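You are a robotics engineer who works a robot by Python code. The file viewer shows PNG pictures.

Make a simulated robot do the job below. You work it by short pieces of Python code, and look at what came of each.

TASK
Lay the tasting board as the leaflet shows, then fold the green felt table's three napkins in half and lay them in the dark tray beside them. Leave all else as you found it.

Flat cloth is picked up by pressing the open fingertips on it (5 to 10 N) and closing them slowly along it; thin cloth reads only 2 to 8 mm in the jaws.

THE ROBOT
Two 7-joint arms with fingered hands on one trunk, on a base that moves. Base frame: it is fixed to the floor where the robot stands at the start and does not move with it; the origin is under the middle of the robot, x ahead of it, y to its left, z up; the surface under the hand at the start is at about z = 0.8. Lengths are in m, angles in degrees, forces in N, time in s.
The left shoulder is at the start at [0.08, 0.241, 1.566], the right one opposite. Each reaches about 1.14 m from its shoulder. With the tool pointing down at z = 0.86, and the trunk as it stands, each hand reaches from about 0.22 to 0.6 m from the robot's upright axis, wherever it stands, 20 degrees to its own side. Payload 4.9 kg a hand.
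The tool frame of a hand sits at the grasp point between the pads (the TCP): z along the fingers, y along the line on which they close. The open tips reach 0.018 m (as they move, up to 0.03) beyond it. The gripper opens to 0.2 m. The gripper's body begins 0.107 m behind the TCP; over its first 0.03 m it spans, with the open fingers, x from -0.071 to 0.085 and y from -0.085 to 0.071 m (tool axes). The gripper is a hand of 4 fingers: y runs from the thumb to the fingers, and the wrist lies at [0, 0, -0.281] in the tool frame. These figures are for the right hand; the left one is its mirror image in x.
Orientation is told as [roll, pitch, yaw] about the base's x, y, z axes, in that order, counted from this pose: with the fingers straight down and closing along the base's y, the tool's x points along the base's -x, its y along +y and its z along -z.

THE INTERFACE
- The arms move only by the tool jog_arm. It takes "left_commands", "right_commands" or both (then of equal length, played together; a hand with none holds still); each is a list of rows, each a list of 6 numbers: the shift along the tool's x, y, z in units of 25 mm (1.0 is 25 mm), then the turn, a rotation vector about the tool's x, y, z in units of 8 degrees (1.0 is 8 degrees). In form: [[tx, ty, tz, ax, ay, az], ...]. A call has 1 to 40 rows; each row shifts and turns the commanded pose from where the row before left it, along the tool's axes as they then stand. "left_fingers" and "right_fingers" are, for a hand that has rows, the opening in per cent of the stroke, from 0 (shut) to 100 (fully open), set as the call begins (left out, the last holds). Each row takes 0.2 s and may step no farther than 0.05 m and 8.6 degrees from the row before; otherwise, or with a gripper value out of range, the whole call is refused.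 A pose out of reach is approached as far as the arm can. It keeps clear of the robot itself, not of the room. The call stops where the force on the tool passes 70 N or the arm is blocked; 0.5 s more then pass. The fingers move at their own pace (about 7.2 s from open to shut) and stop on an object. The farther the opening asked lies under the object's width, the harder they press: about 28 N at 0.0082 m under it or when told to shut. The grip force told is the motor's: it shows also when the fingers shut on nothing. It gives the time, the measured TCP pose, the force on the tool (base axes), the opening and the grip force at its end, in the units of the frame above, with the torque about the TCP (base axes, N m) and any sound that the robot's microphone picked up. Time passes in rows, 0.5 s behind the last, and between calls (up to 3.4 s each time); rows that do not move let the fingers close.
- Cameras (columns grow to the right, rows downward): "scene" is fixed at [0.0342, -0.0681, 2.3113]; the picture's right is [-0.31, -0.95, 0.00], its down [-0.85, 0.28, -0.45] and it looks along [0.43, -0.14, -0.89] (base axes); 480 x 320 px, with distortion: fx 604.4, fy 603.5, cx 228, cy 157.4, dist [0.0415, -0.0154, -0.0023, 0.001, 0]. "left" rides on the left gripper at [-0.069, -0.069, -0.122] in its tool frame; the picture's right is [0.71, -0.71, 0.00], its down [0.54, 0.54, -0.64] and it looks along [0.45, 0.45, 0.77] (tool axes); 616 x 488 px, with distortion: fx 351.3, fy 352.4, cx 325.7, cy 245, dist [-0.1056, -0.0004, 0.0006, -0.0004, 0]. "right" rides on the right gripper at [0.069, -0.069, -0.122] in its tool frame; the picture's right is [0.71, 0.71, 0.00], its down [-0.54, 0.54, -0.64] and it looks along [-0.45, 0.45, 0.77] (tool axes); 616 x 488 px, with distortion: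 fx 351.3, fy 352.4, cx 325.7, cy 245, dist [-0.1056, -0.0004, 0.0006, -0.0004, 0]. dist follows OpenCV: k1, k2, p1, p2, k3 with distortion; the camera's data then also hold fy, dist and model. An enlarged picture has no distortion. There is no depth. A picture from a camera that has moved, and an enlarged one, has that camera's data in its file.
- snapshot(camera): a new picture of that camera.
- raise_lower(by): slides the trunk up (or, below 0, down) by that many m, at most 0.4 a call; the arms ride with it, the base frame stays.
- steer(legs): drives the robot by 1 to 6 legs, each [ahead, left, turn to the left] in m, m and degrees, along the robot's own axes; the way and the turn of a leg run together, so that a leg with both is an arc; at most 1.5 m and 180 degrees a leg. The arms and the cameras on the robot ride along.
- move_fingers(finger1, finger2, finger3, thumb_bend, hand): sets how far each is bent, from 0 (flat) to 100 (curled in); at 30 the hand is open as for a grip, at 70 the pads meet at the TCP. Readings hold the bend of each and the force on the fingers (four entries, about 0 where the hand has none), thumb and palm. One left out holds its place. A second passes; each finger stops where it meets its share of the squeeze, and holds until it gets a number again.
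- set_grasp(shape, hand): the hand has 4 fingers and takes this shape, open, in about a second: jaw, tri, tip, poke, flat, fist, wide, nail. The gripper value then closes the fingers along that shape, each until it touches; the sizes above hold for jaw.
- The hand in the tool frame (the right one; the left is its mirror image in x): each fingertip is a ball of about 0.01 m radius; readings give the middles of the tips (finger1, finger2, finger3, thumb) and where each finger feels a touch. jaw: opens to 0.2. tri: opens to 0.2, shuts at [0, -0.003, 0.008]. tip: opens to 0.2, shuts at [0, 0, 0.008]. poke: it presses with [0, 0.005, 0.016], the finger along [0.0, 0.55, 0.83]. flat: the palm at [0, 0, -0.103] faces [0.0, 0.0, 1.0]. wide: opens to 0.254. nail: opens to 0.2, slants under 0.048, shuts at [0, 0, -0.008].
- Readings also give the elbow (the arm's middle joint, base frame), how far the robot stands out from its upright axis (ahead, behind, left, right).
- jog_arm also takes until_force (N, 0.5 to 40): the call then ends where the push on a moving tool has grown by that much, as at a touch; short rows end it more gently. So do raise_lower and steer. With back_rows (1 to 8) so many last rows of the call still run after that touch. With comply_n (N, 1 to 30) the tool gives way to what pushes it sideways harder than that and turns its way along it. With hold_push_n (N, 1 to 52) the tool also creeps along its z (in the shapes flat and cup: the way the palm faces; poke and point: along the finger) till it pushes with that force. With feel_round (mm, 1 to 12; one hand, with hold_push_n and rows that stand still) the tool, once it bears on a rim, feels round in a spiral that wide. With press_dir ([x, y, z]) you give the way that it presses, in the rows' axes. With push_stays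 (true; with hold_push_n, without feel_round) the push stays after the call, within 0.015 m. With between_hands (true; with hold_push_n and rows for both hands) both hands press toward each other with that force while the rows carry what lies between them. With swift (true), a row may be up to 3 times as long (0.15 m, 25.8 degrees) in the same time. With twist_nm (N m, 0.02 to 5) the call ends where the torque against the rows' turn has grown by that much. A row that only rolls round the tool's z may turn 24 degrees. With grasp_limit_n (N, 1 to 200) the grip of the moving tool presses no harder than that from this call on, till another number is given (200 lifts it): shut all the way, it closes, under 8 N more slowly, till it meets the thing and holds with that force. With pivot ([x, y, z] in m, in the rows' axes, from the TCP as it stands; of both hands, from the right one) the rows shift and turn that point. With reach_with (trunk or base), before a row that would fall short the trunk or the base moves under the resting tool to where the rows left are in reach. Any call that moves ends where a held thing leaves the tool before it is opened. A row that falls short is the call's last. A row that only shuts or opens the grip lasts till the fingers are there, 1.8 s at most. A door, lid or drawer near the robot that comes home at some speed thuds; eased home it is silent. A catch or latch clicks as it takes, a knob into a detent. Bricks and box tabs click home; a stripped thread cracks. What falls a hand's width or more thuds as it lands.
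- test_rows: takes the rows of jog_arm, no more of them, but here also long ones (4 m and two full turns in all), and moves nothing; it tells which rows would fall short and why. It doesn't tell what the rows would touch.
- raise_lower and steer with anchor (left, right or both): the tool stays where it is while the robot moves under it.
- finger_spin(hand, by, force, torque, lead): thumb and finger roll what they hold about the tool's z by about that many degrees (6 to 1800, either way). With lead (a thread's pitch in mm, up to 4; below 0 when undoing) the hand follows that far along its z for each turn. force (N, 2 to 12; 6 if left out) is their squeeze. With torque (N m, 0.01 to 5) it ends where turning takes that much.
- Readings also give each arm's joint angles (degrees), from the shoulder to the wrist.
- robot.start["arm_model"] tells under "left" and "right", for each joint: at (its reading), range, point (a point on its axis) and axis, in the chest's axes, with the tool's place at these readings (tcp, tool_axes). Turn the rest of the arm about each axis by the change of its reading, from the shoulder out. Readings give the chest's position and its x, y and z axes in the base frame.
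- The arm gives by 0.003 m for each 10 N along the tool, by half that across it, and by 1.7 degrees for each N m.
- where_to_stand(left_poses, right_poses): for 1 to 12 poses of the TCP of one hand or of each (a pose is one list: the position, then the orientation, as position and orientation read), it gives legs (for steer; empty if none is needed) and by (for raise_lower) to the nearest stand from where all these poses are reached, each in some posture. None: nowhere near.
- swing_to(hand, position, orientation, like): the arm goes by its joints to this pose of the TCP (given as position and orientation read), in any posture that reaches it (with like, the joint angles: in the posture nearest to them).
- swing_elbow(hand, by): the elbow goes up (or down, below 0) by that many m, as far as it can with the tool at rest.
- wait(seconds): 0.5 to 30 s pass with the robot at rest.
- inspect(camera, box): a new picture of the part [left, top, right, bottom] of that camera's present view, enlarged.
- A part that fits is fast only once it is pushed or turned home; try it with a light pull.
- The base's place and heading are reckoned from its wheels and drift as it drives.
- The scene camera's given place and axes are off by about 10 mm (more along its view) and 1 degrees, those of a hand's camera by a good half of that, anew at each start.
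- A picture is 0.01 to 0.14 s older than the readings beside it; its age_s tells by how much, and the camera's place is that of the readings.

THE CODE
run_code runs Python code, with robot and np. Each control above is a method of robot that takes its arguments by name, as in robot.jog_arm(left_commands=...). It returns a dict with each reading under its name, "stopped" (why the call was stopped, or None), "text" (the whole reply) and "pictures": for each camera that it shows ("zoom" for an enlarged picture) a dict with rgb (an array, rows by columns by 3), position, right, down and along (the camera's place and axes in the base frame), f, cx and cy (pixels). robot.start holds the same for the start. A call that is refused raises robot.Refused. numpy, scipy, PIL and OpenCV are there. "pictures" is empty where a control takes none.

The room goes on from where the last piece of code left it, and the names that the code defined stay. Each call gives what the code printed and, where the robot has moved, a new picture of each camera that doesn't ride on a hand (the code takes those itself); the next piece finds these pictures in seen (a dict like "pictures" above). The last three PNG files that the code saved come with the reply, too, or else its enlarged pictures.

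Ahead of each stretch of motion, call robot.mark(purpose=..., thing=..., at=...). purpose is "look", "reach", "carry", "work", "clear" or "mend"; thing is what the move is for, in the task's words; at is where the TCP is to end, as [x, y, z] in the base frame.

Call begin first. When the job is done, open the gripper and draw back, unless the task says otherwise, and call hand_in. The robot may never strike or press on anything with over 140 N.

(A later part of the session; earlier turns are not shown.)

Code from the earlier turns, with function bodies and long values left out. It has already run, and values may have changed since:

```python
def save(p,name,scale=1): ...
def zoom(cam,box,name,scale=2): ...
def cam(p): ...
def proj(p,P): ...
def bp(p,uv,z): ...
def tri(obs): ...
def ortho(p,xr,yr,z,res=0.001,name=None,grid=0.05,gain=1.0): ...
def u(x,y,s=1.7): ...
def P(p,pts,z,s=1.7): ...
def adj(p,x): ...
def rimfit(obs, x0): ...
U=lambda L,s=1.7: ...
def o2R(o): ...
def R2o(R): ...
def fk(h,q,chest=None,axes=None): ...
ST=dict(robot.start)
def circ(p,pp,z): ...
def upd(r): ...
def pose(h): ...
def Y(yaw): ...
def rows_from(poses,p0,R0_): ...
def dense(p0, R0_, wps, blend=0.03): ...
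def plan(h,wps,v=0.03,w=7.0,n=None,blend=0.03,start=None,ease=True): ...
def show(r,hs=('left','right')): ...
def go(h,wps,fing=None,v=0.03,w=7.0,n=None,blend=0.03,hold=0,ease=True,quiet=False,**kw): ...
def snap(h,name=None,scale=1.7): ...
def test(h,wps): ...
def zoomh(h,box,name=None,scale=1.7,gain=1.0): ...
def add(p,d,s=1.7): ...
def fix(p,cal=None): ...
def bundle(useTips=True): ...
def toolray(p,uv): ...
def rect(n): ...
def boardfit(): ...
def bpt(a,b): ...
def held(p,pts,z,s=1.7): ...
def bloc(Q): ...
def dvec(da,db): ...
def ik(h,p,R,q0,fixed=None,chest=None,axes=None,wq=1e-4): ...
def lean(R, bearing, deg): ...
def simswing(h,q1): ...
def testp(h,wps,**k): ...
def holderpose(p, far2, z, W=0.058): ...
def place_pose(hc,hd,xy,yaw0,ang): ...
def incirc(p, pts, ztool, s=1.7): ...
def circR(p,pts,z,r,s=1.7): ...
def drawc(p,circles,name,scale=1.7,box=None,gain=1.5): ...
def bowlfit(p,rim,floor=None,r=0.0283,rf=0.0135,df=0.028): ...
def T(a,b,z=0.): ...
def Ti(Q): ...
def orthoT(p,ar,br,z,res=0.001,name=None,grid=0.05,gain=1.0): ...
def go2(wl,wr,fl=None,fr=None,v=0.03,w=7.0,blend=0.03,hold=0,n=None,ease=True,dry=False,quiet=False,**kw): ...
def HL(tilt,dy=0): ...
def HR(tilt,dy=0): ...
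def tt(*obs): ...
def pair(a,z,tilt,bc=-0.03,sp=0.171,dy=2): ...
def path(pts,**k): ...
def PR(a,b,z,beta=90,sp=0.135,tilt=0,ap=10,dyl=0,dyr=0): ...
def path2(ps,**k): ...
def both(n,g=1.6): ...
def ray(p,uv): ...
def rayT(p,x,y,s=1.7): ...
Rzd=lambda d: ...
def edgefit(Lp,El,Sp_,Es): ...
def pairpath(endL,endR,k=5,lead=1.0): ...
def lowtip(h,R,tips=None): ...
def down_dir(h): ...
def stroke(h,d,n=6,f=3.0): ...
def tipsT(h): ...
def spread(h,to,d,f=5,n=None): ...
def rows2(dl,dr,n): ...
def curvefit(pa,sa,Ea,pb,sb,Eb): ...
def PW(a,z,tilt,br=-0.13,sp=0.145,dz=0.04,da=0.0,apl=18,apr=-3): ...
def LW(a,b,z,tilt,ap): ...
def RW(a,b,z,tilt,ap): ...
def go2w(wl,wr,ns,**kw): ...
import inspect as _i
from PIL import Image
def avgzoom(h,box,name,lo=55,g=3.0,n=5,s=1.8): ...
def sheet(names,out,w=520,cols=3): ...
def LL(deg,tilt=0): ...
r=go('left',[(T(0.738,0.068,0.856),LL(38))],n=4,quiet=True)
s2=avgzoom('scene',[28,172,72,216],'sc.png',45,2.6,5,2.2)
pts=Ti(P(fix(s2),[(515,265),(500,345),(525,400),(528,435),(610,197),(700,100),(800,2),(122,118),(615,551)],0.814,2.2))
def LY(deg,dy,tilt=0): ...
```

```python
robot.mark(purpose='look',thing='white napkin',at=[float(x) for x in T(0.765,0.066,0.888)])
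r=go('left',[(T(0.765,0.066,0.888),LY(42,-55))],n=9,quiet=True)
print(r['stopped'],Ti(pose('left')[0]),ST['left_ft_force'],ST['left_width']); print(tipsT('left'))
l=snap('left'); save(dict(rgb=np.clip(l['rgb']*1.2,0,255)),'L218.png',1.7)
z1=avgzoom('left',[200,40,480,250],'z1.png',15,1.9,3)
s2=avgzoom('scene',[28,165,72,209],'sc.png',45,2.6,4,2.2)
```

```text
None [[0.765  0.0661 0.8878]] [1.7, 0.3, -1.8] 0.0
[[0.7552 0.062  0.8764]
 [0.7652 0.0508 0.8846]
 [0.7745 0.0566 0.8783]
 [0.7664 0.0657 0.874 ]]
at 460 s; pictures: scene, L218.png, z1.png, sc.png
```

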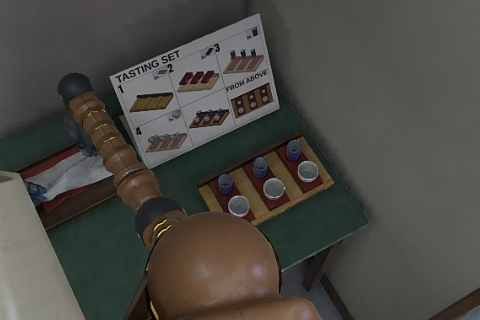

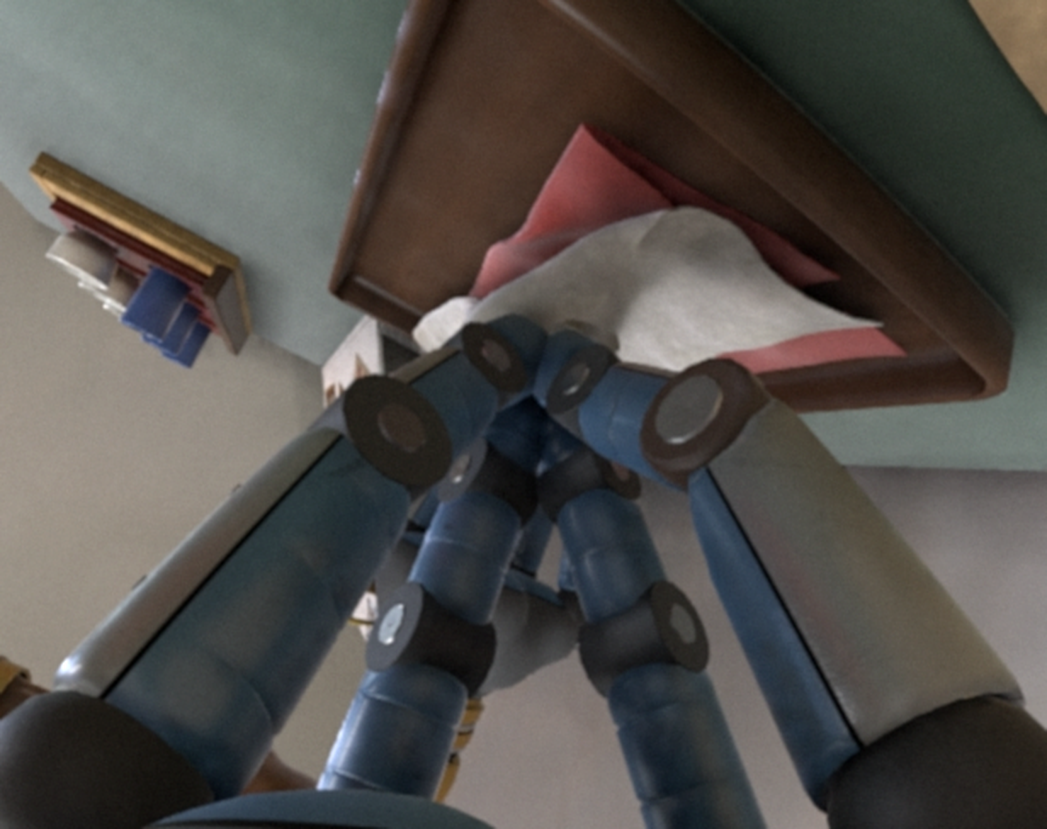

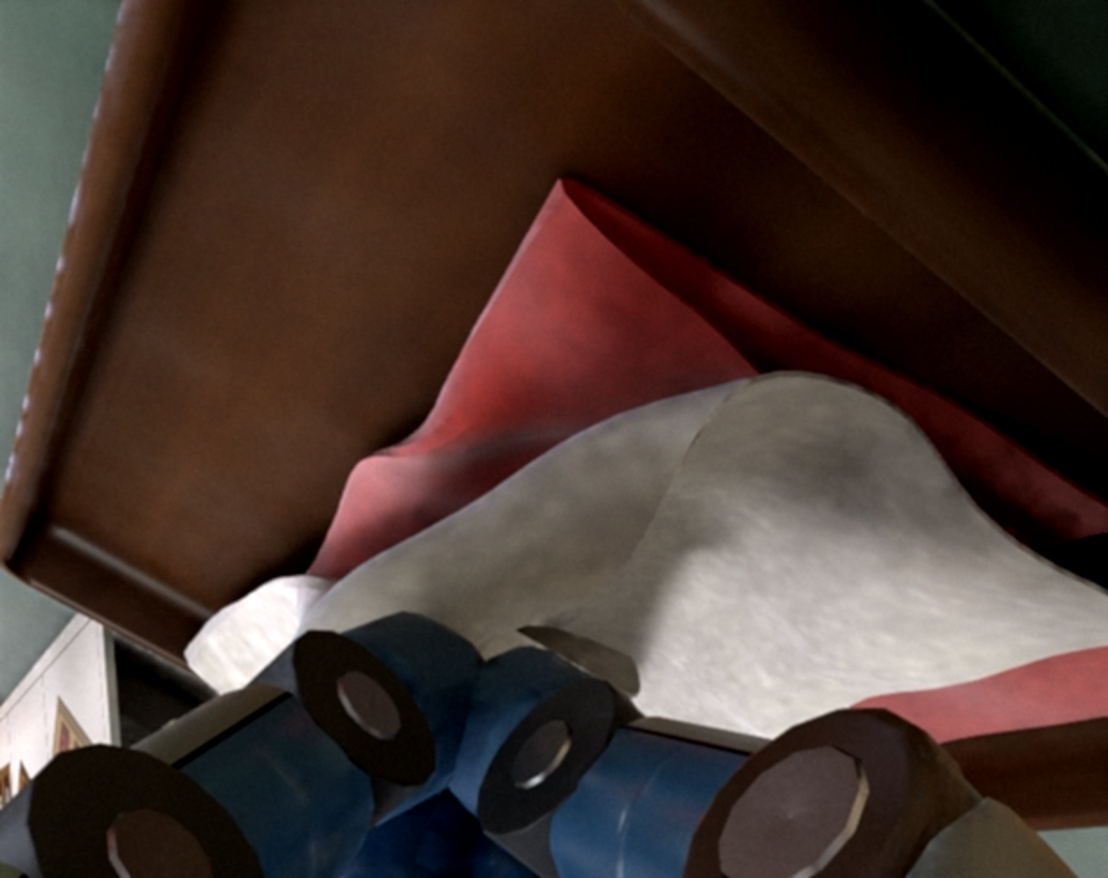

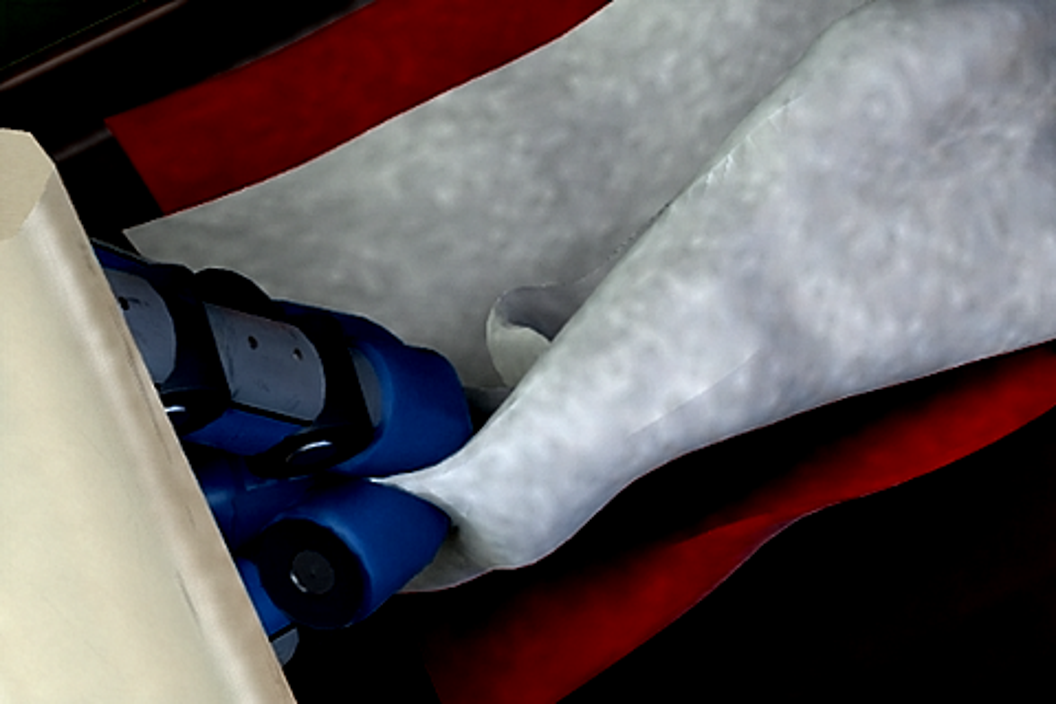

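```python
z1=avgzoom('left',[300,150,400,230],'z1.png',20,2.2,5)
s2=avgzoom('scene',[41,178,61,198],'sc.png',55,2.4,8,2.2)
def pj(p,X,s):
    q=fix(p); 
    return np.array(proj(q,np.atleast_2d(X)))*s
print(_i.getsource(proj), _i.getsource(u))
```

```text
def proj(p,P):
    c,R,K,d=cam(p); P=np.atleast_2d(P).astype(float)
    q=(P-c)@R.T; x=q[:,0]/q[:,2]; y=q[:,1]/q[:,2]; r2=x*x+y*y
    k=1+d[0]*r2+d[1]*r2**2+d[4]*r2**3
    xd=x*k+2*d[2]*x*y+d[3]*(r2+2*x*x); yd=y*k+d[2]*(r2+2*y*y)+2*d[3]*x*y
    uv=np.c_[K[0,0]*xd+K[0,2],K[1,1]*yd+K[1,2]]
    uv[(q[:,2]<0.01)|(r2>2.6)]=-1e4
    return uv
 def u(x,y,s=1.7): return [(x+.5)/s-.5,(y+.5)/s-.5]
at 460 s; pictures: z1.png, sc.png
```

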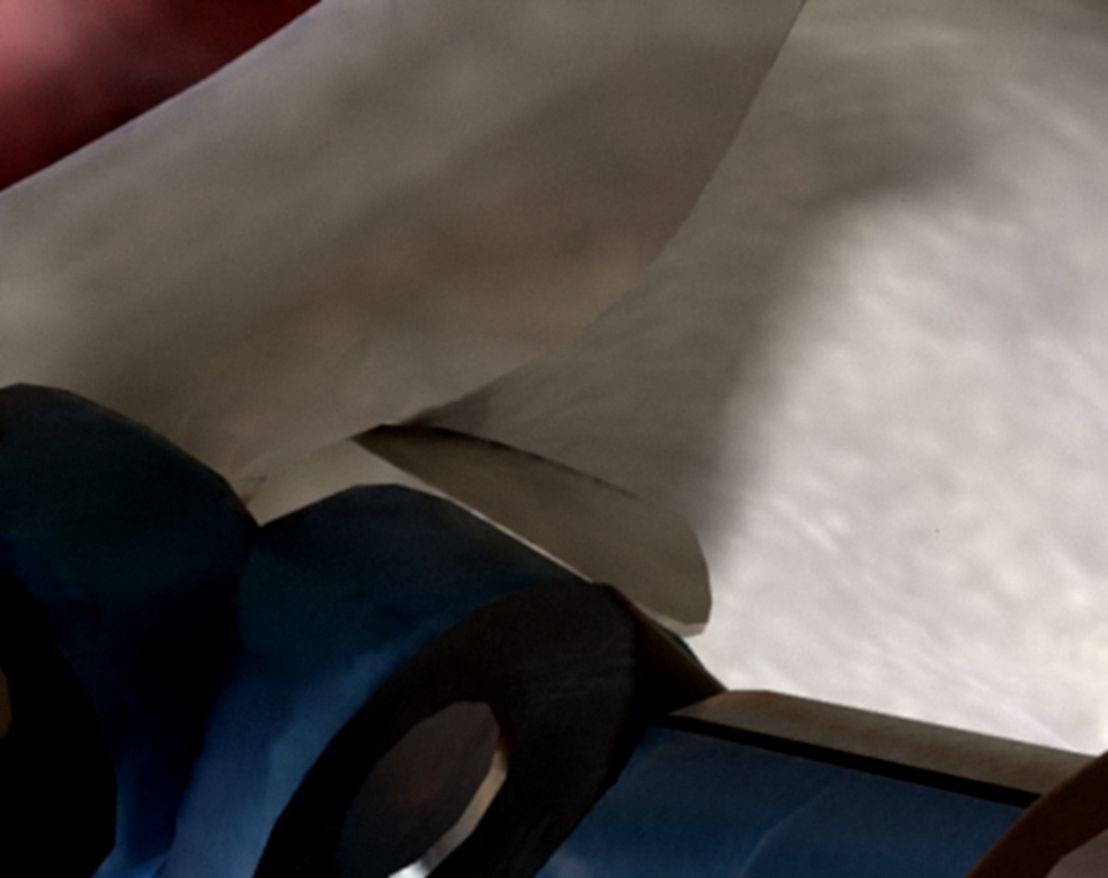

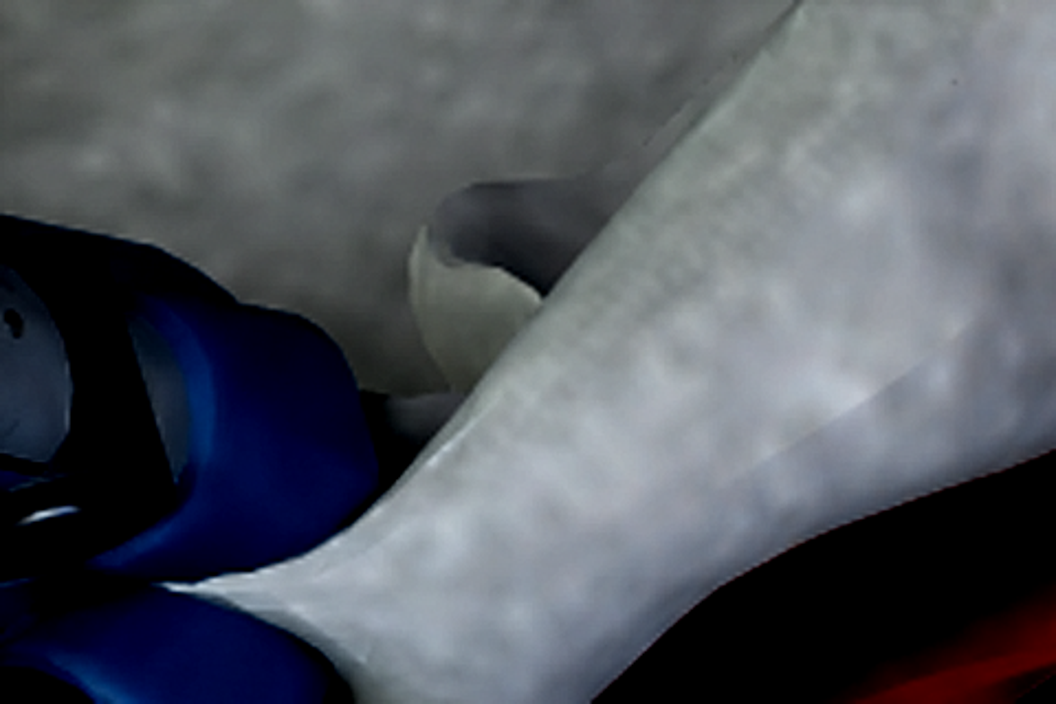

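```python
print('curl',tt((z1,(708,600),1.8),(s2,(412,270),2.2)),tt((z1,(680,515),1.8),(s2,(470,187),2.2)))
robot.mark(purpose='mend',thing='white napkin',at=[float(x) for x in T(0.722,0.058,0.84)])
r=go('left',[(T(0.735,0.062,0.865),LY(38,-35)),(T(0.722,0.058,0.843),LY(30,-15))],n=8,quiet=True)
print(r['stopped'],Ti(pose('left')[0]),ST['left_ft_force'],ST['left_width']); print(tipsT('left'))
l,rr=both(219,1.1)
s2=avgzoom('scene',[32,176,72,216],'sc.png',45,2.6,5,2.2)
```

```text
curl (array([0.793 , 0.0378, 0.8452]), np.float64(0.0004)) (array([0.7962, 0.0308, 0.8401]), np.float64(0.0041))
None [[0.7219 0.0584 0.8435]] [1.8, 0.8, -1.0] 0.0
[[0.7118 0.0483 0.8342]
 [0.728  0.046  0.8362]
 [0.7311 0.0568 0.8306]
 [0.7172 0.0598 0.8305]]
at 462 s; pictures: scene, L219.png, R219.png, sc.png
```

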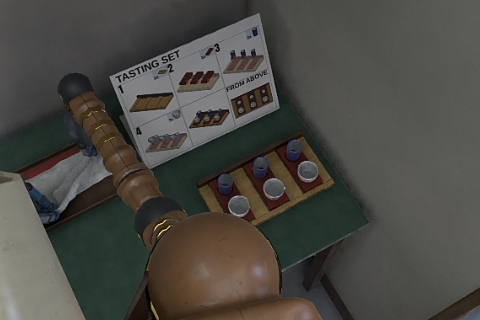

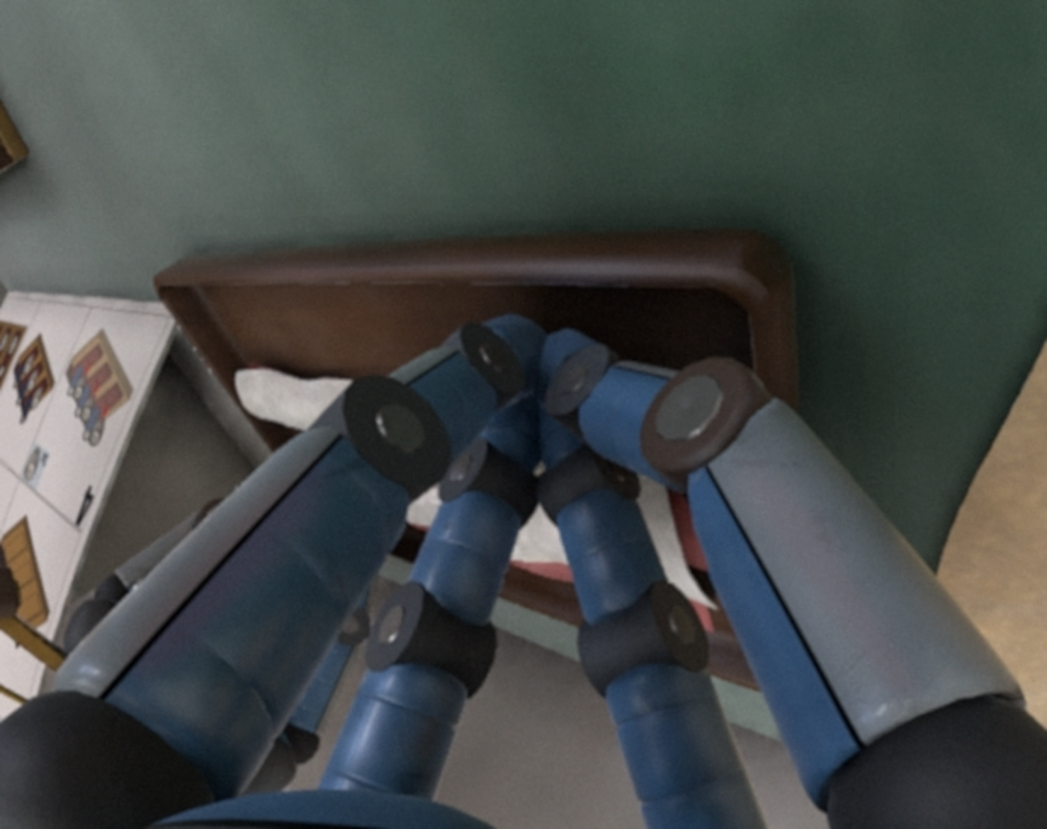

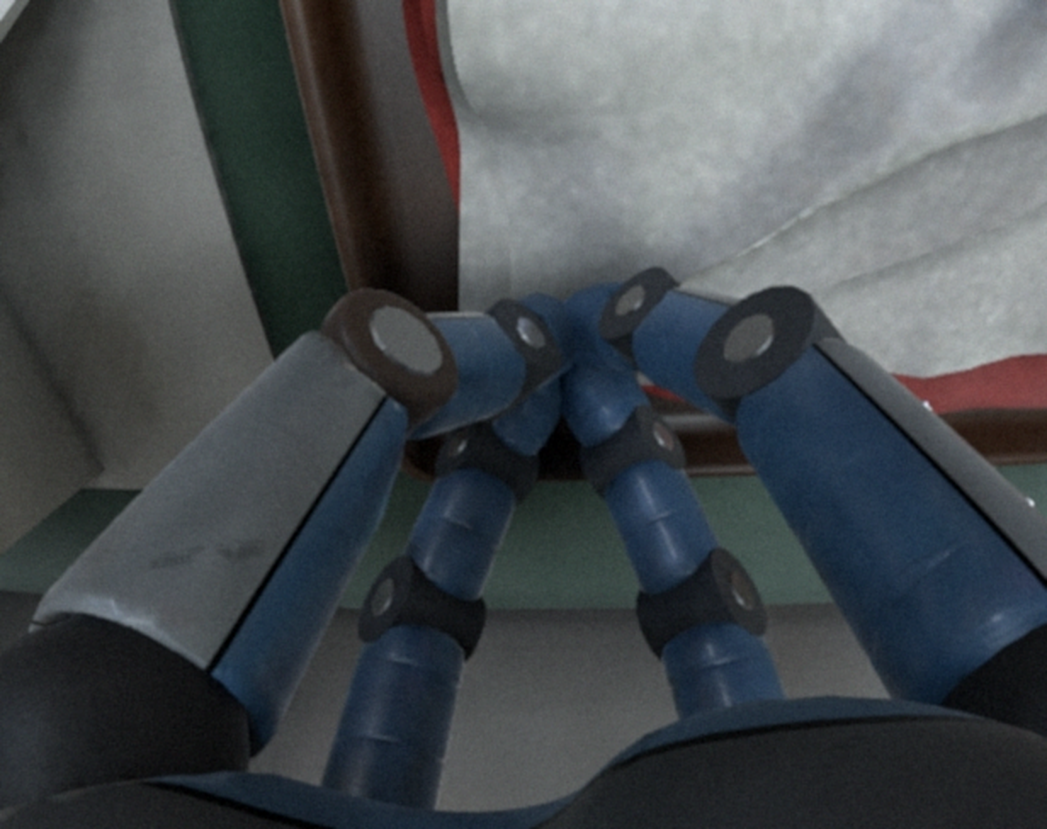

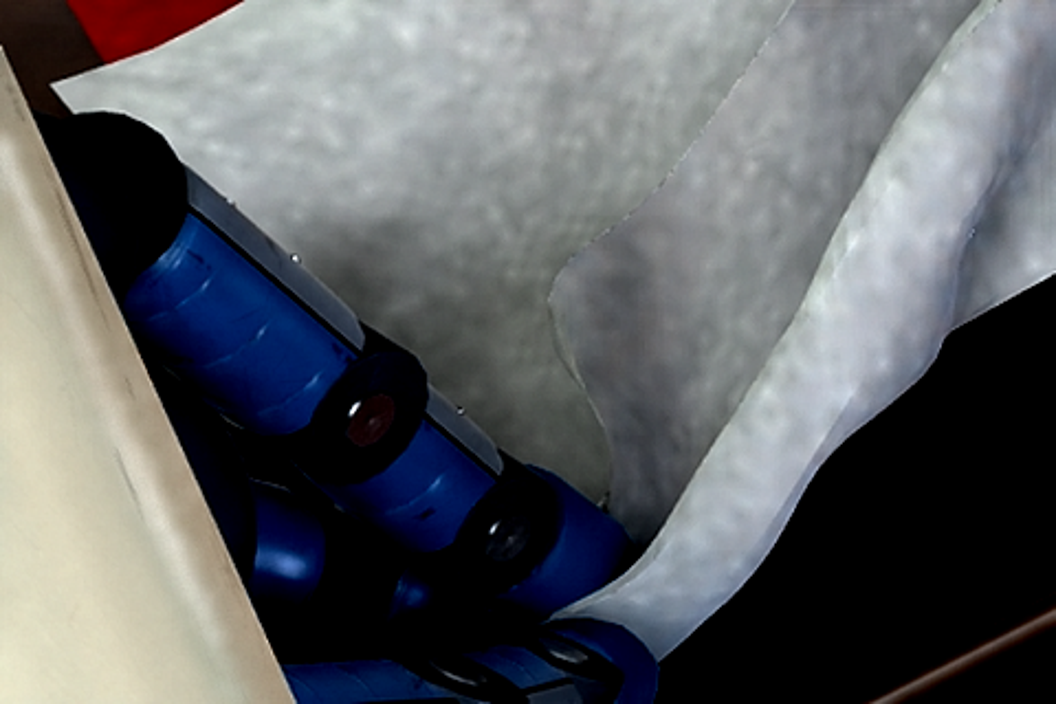

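```python
r=go('left',[(T(0.724,0.058,0.838),LY(8,-5))],n=4,quiet=True)
r=go('left',[(T(0.724,0.058,0.839),HL(0))],fing=20,n=6,quiet=True)
print(r['stopped'],Ti(pose('left')[0]),ST['left_ft_force'],ST['left_width']); print(tipsT('left'))
l0=snap('left','L220.png')
r=go('left',[(T(0.726,0.058,0.868),HL(0)),(T(0.765,0.056,0.895),HL(0))],n=5,quiet=True)
l=snap('left','L221.png')
zA=avgzoom('left',[215,50,435,225],'z1.png',30,1.7,4)
```

```text
None [[0.7236 0.0583 0.8393]] [0.8, 1.5, 0.9] 0.0407
[[0.7031 0.0371 0.8313]
 [0.7452 0.0373 0.8313]
 [0.7446 0.0792 0.8302]
 [0.7025 0.0791 0.8312]]
at 466 s; pictures: scene, L220.png, L221.png, z1.png
```

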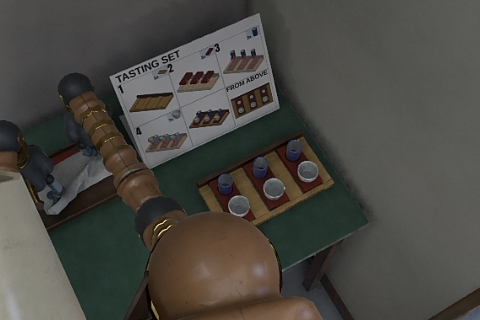

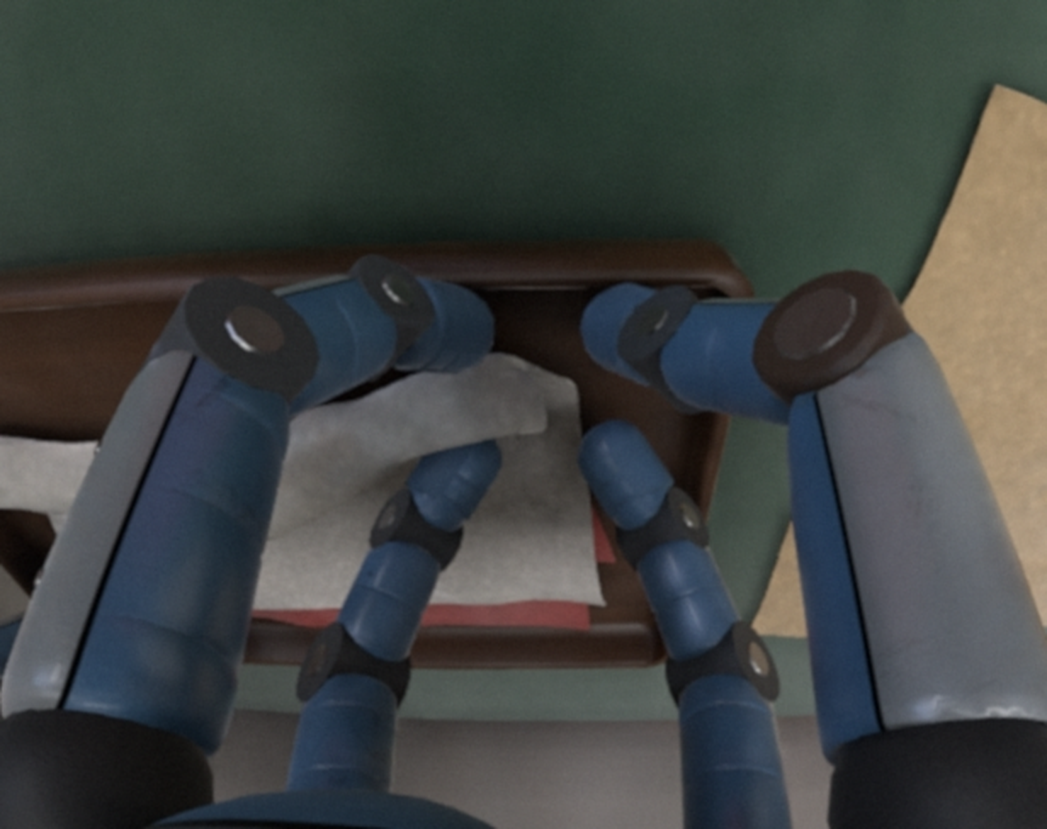

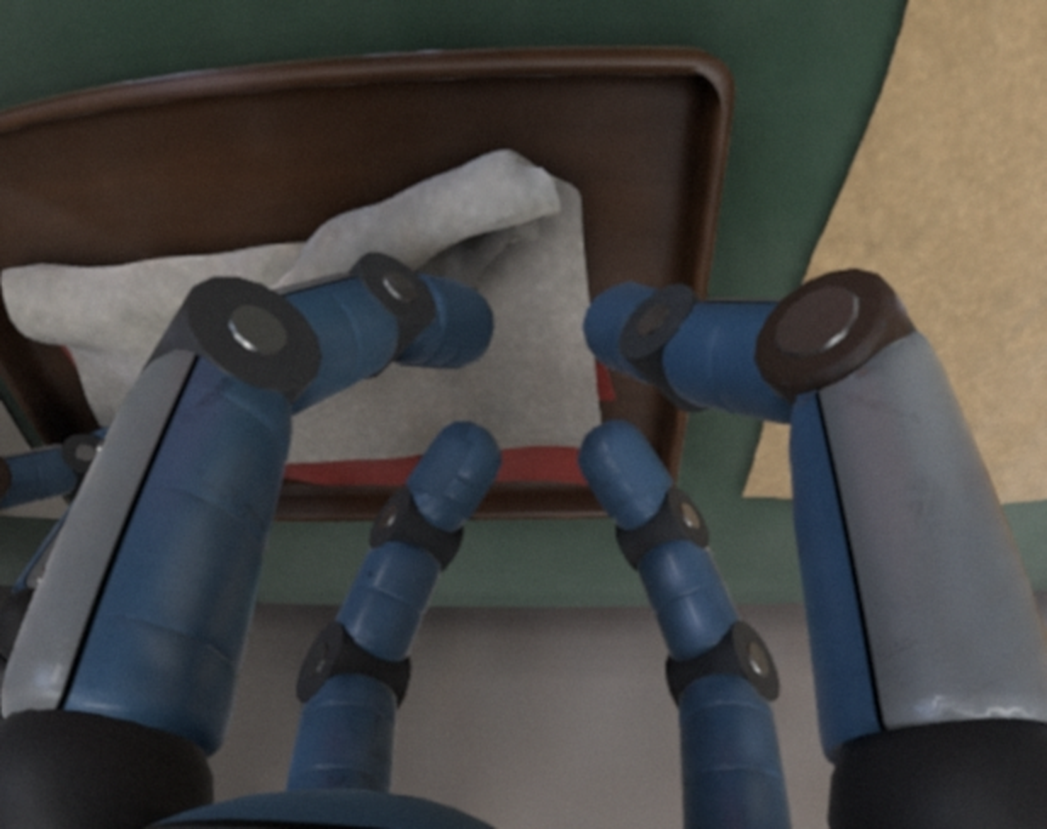

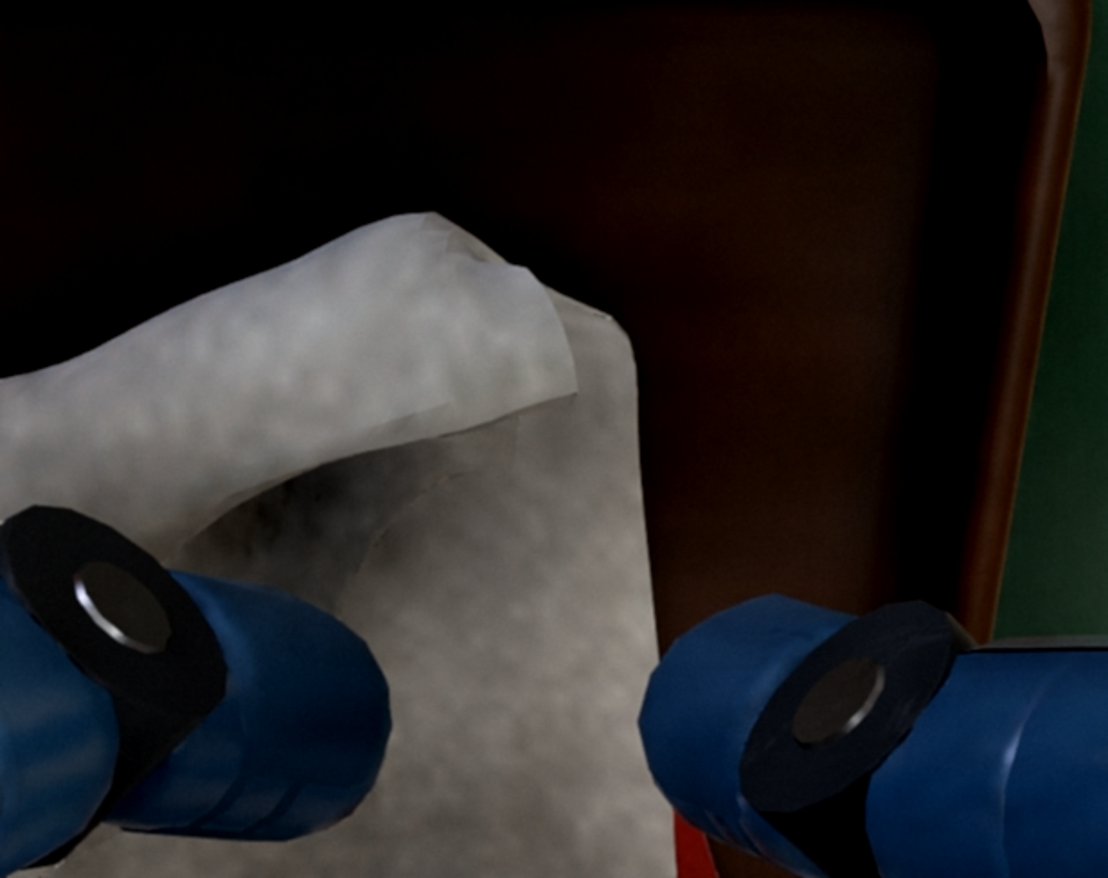

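```python
zA=avgzoom('left',[240,75,360,175],'z1.png',55,2.2,6)
s2=avgzoom('scene',[38,178,74,214],'sc.png',45,2.4,6,2.2)
o=orthoT(l,(0.69,0.90),(-0.18,0.14),0.814,0.0003,'o1.png',0.02,1.1)
```

```text
at 466 s; pictures: z1.png, sc.png, o1.png
```

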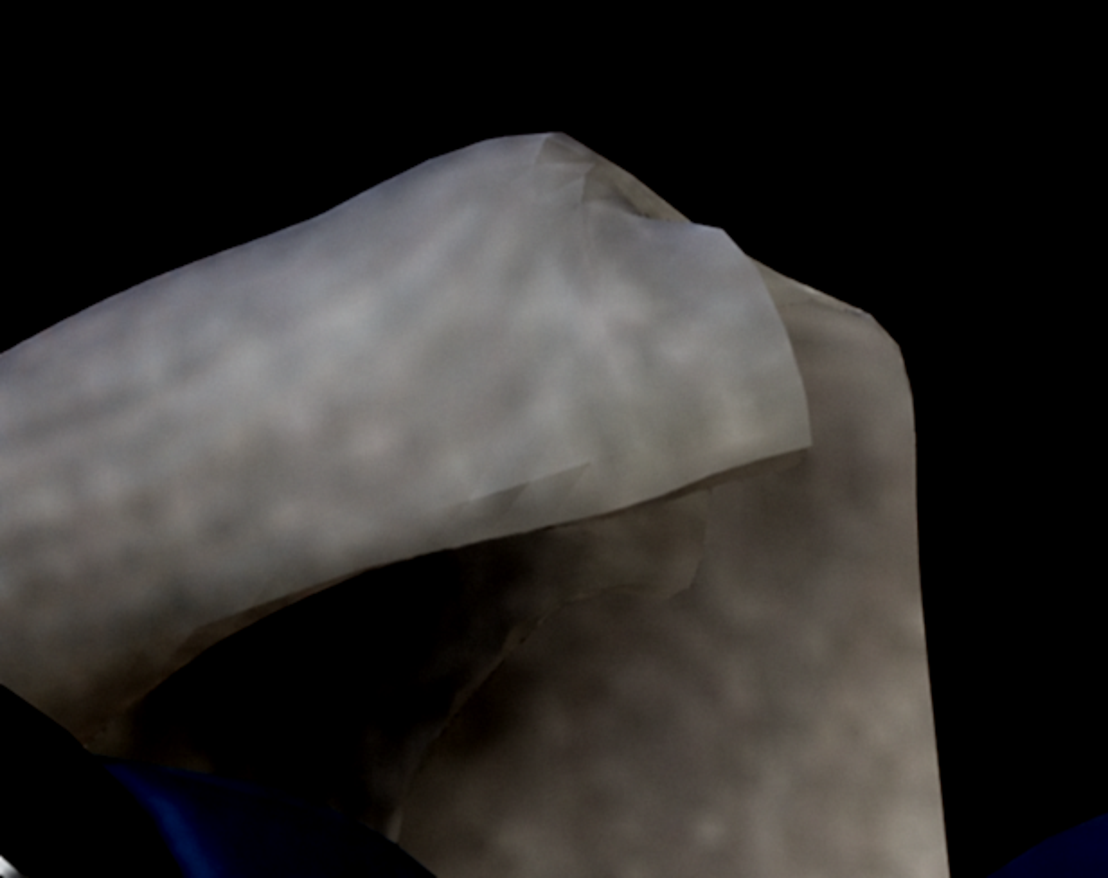

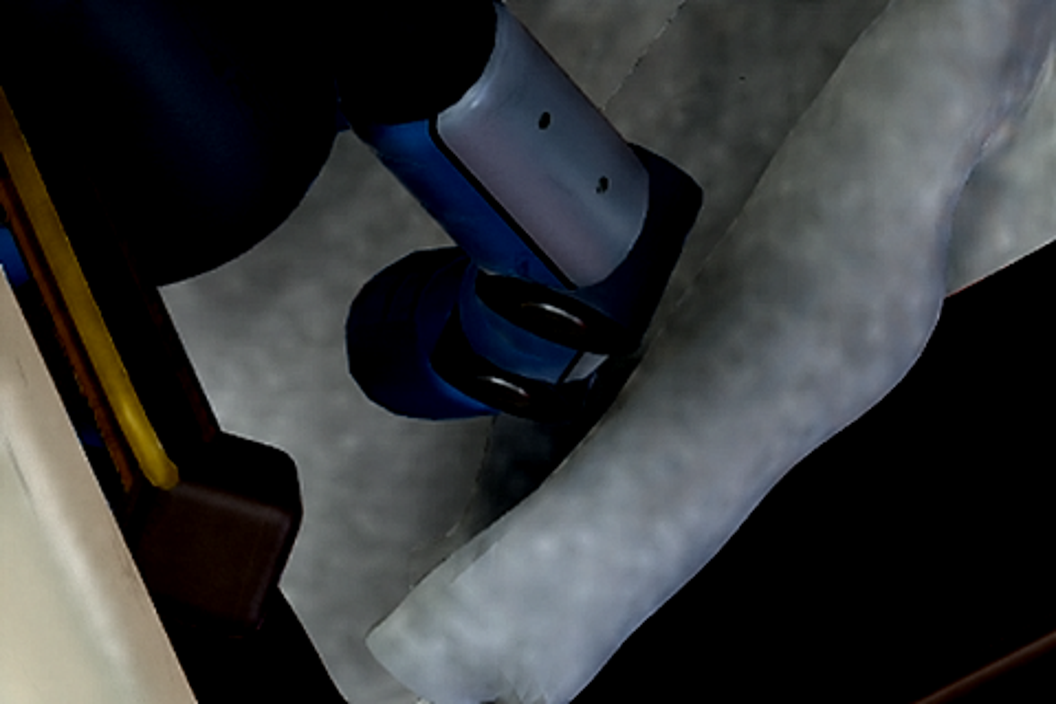

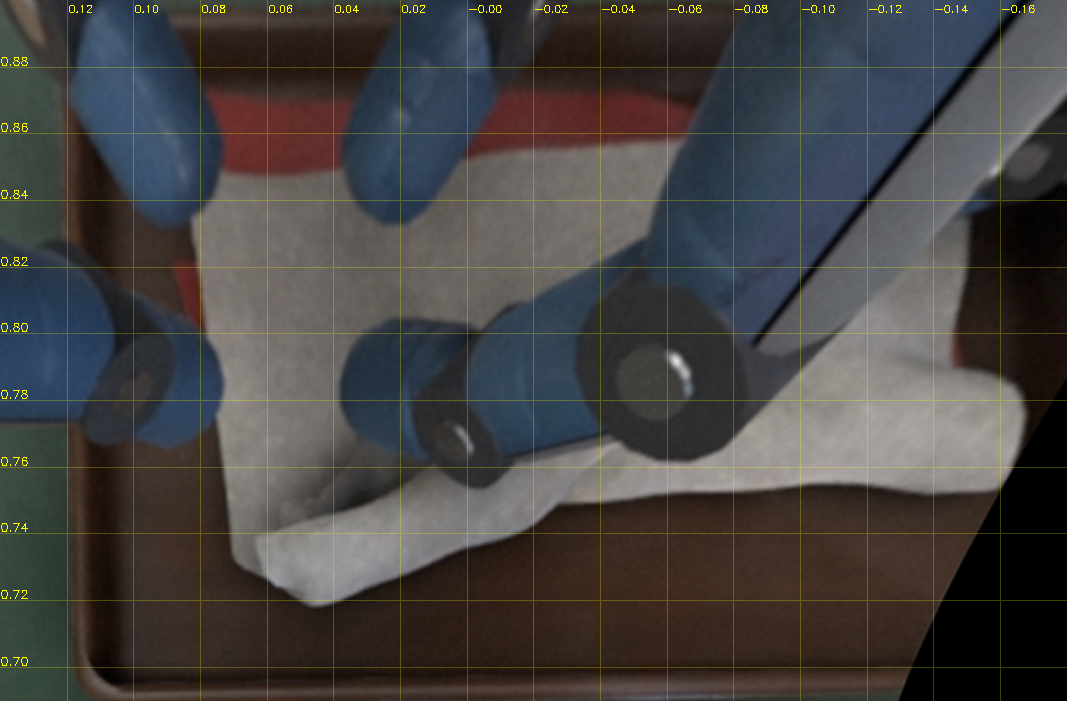

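```python
print('ridge end',tt((l0,(546,431),1.7),(zA,(811,446),1.8)),tt((zA,(811,446),1.8),(s2,(366,640),2.2)))
print('ridge near',tt((l0,(542,395),1.7),(zA,(722,230),1.8)))
print('apex',tt((l0,(503,353),1.7),(zA,(555,133),1.8)))
print('foldend',tt((l0,(574,381),1.7),(zA,(885,330),1.8)))
print('tip',tt((zA,(690,590),1.8),(s2,(412,556),2.2)), Ti(P(fix(zA),[(690,590),(540,620),(400,830)],0.815,1.8)))
im=Image.open('L220.png').crop((380,320,640,520)).resize((1040,800),Image.BICUBIC)
a_=np.clip((np.asarray(im).astype(float)-40)*2.0,0,255); Image.fromarray(a_.astype('uint8')).save('c1.png')
```

```text
ridge end (array([0.7315, 0.0619, 0.8347]), np.float64(0.0014)) (array([0.7296, 0.0635, 0.8397]), np.float64(0.0004))
ridge near (array([0.7187, 0.0586, 0.8349]), np.float64(0.0008))
apex (array([0.7187, 0.0475, 0.8149]), np.float64(0.0005))
foldend (array([0.7332, 0.0691, 0.8086]), np.float64(0.0))
tip (array([0.7453, 0.0555, 0.8241]), np.float64(0.0001)) [[0.7493 0.0554 0.815 ]
 [0.7515 0.0446 0.815 ]
 [0.768  0.0333 0.815 ]]
at 466 s; pictures: c1.png
```

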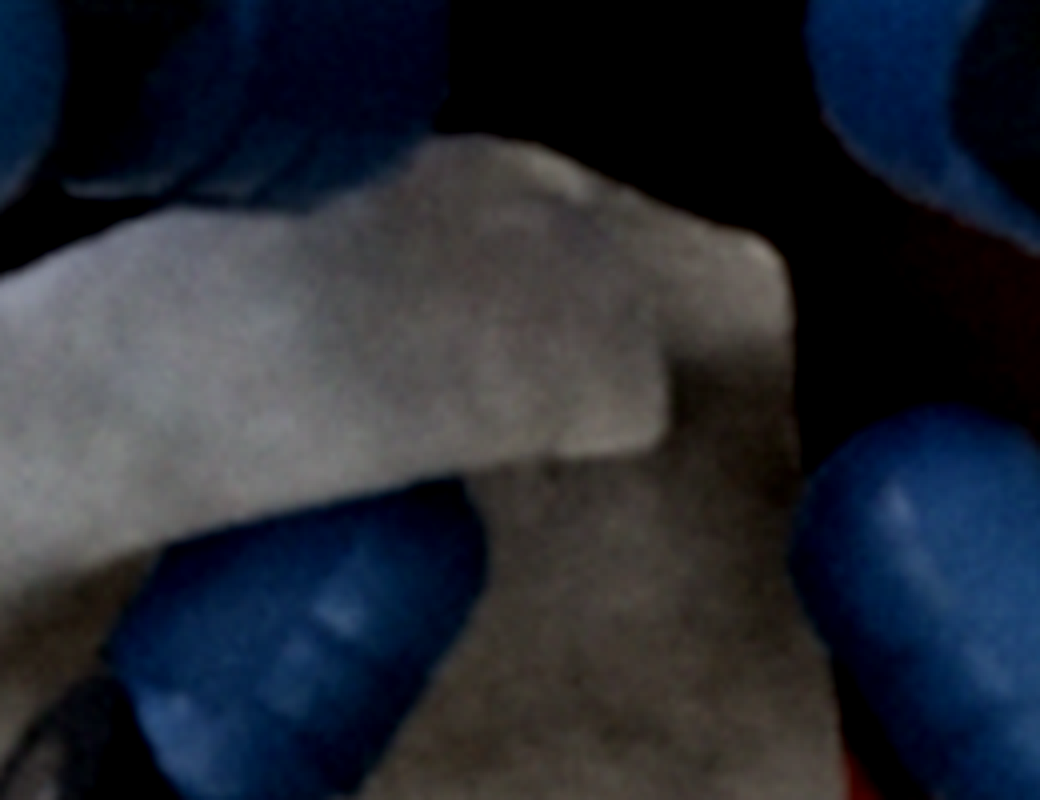

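```python
Rv=lean(HL(0,-110),10.2-115,42)
wps=[(T(0.77,0.07,0.885),Rv)]
print([x[:300] for x in robot.test_rows(left_commands=plan('left',wps,0.03,8,None,0.02))['text'].split('\n') if 'fingertips at' not in x][:3])
pc=T(0.77,0.07,0.885)+Rv@np.array([-0.069,-0.069,-0.122]); print('cam',Ti(pc),'wrist',Ti(T(0.77,0.07,0.885)+Rv@np.array([0,0,-0.281])))
print(Ti(T(0.77,0.07,0.885)+np.array(ST['left_fingertips'])@Rv.T))
```

```text
['every row is in reach']
cam [[0.8273 0.2131 0.9106]] wrist [[0.8495 0.2404 1.0938]]
[[0.7533 0.0876 0.8662]
 [0.7432 0.0575 0.8948]
 [0.782  0.042  0.8911]
 [0.7919 0.0724 0.8636]]
at 466 s; pictures: scene
```

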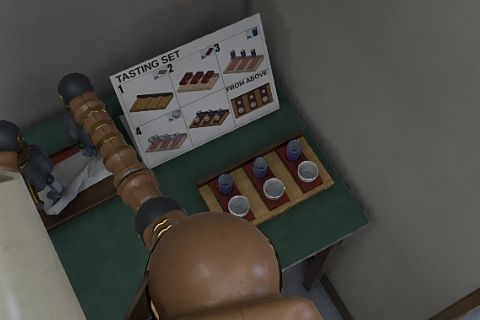

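```python
robot.mark(purpose='look',thing='white napkin',at=[float(x) for x in T(0.765,0.06,0.885)])
r=go('left',[(T(0.765,0.06,0.885),Rv)],w=8,quiet=True)
print(r['stopped'],Ti(pose('left')[0]),ST['left_ft_force'],ST['left_width'])
l=snap('left'); save(dict(rgb=np.clip(l['rgb']*1.2,0,255)),'L222.png',1.7)
c=proj(fix(l),T(0.75,0.045,0.822))[0]; print(c)
zB=avgzoom('left',[int(c[0]-75),int(c[1]-60),int(c[0]+75),int(c[1]+60)],'z1.png',15,1.9,5)
s2=avgzoom('scene',[38,178,74,214],'sc.png',45,2.4,6,2.2)
```

```text
None [[0.7652 0.0604 0.8849]] [0.2, 0.3, -0.6] 0.0407
[308.8769 136.2153]
at 470 s; pictures: scene, L222.png, z1.png, sc.png
```

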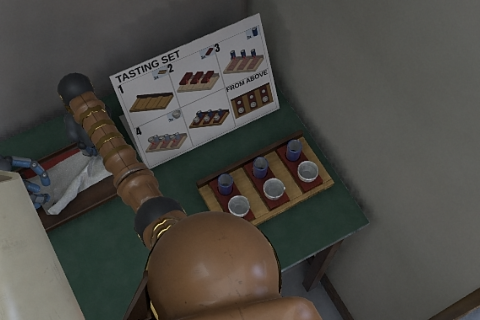

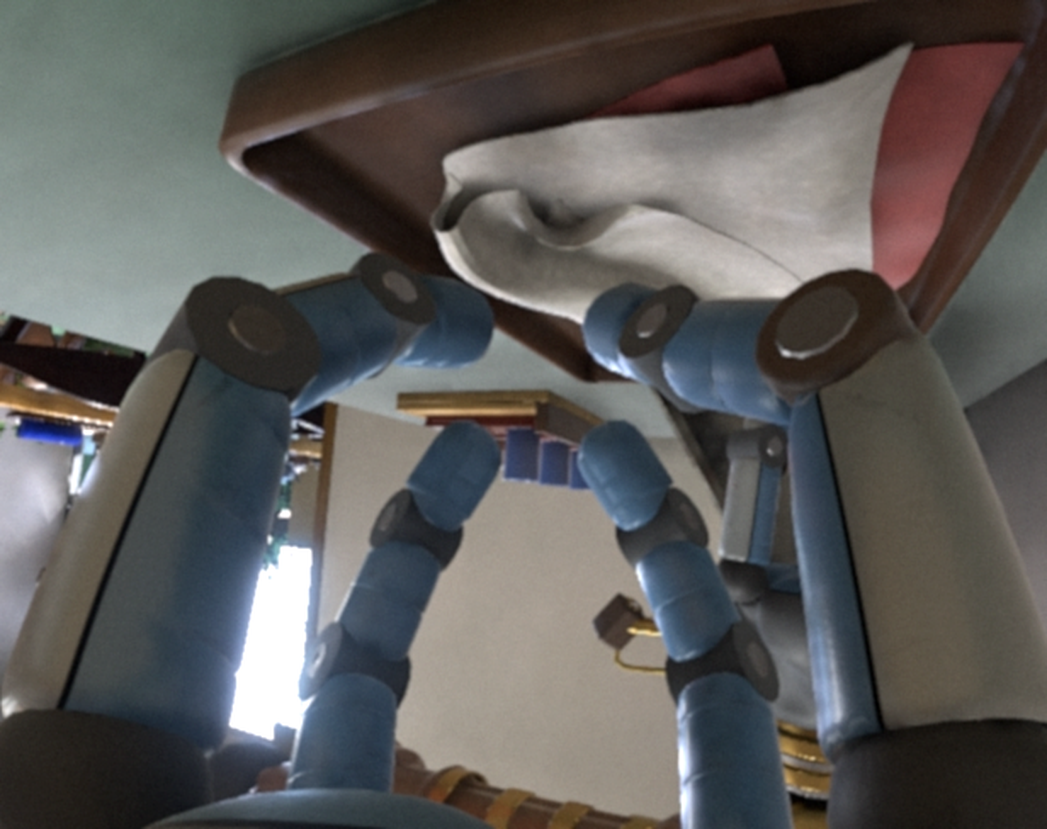

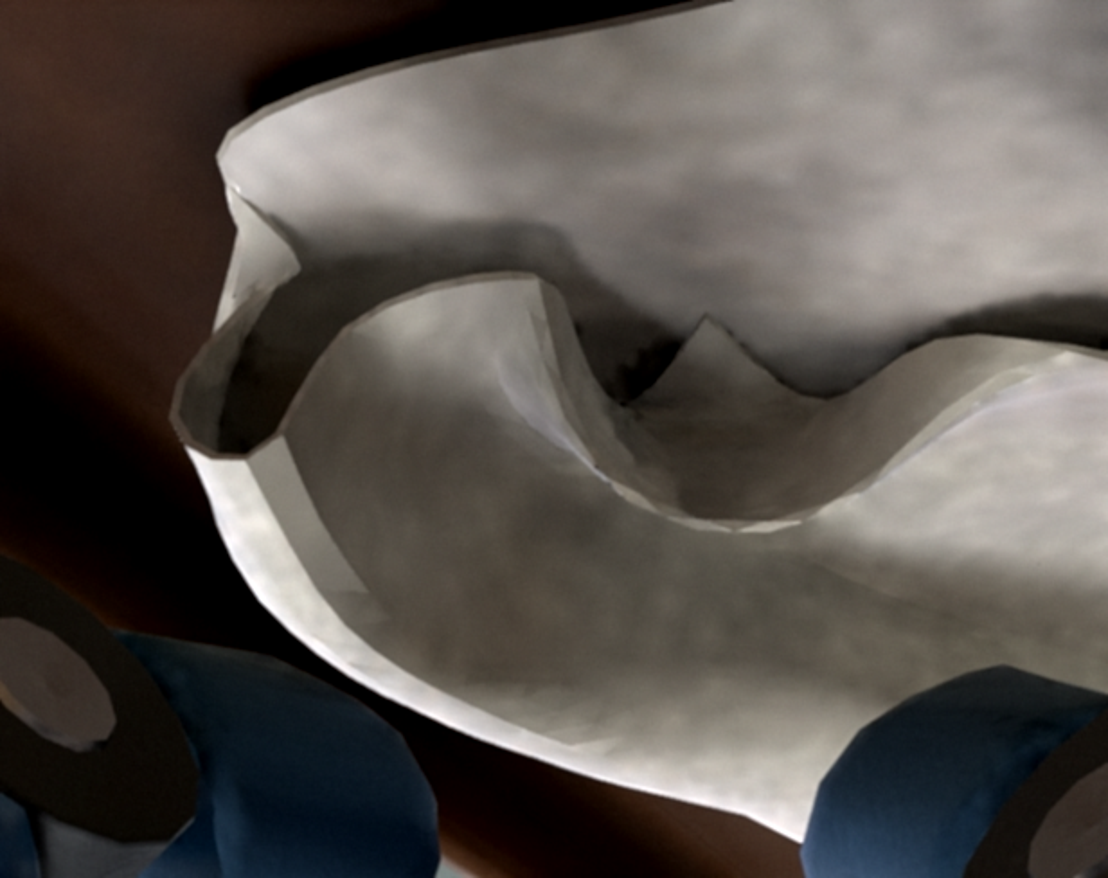

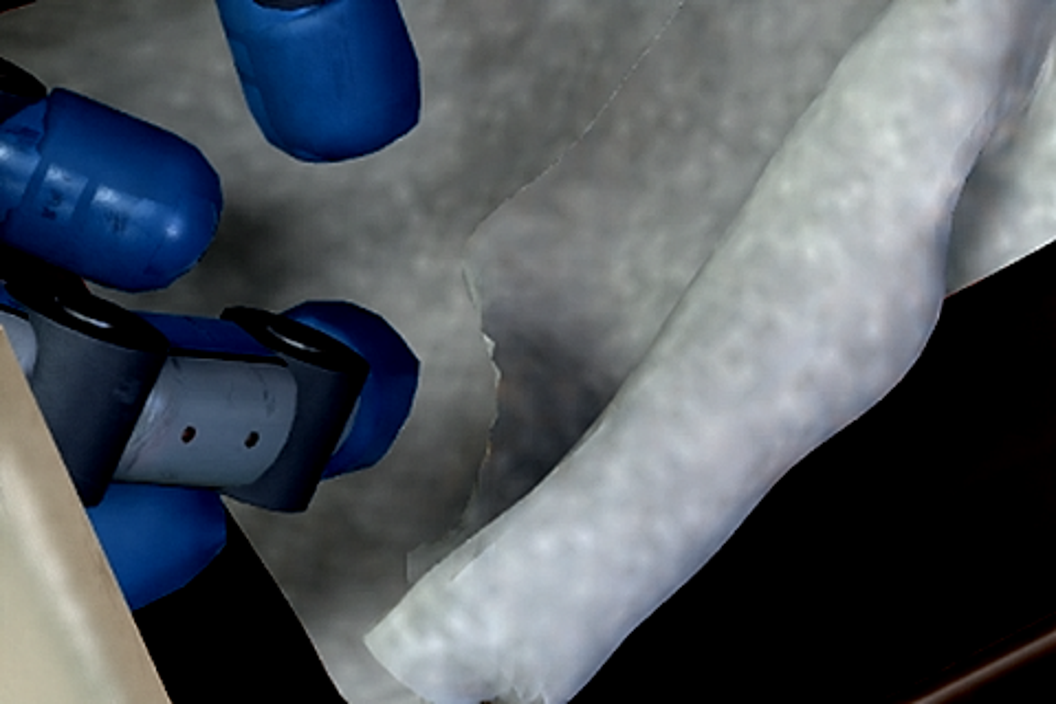

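```python
print('tip',Ti(P(fix(zB),[(708,317)],0.813,1.8)),'A',tt((zB,(540,278),1.8),(s2,(408,556),2.2)),'B',tt((zB,(1060,355),1.8),(s2,(466,262),2.2)),'D',tt((zB,(750,530),1.8),(s2,(496,400),2.2)),'ridge',tt((zB,(245,458),1.8),(s2,(366,640),2.2)))
RS=HL(0,-90)
robot.mark(purpose='mend',thing='white napkin',at=[float(x) for x in T(0.727,0.062,0.836)])
r=go('left',[(T(0.729,0.063,0.868),lean(RS,10.2-115,6)),(T(0.727,0.062,0.848),RS)],fing=15,n=8,quiet=True)
print(r['stopped'],Ti(pose('left')[0]),ST['left_ft_force'],ST['left_width']); print(tipsT('left'))
l=snap('left'); save(dict(rgb=np.clip(l['rgb']*1.2,0,255)),'L223.png',1.7)
```

```text
tip [[0.7614 0.046  0.813 ]] A (array([0.7515, 0.0565, 0.8137]), np.float64(0.001)) B (array([0.7864, 0.0347, 0.814 ]), np.float64(0.0009)) D (array([0.7614, 0.0369, 0.8253]), np.float64(0.0009)) ridge (array([0.7343, 0.0647, 0.8297]), np.float64(0.0002))
None [[0.7272 0.0613 0.8479]] [0.5, 0.7, -0.3] 0.0309
[[0.71   0.0788 0.8397]
 [0.7094 0.0434 0.8398]
 [0.7449 0.0436 0.8399]
 [0.7441 0.0798 0.8399]]
at 472 s; pictures: scene, L223.png
```

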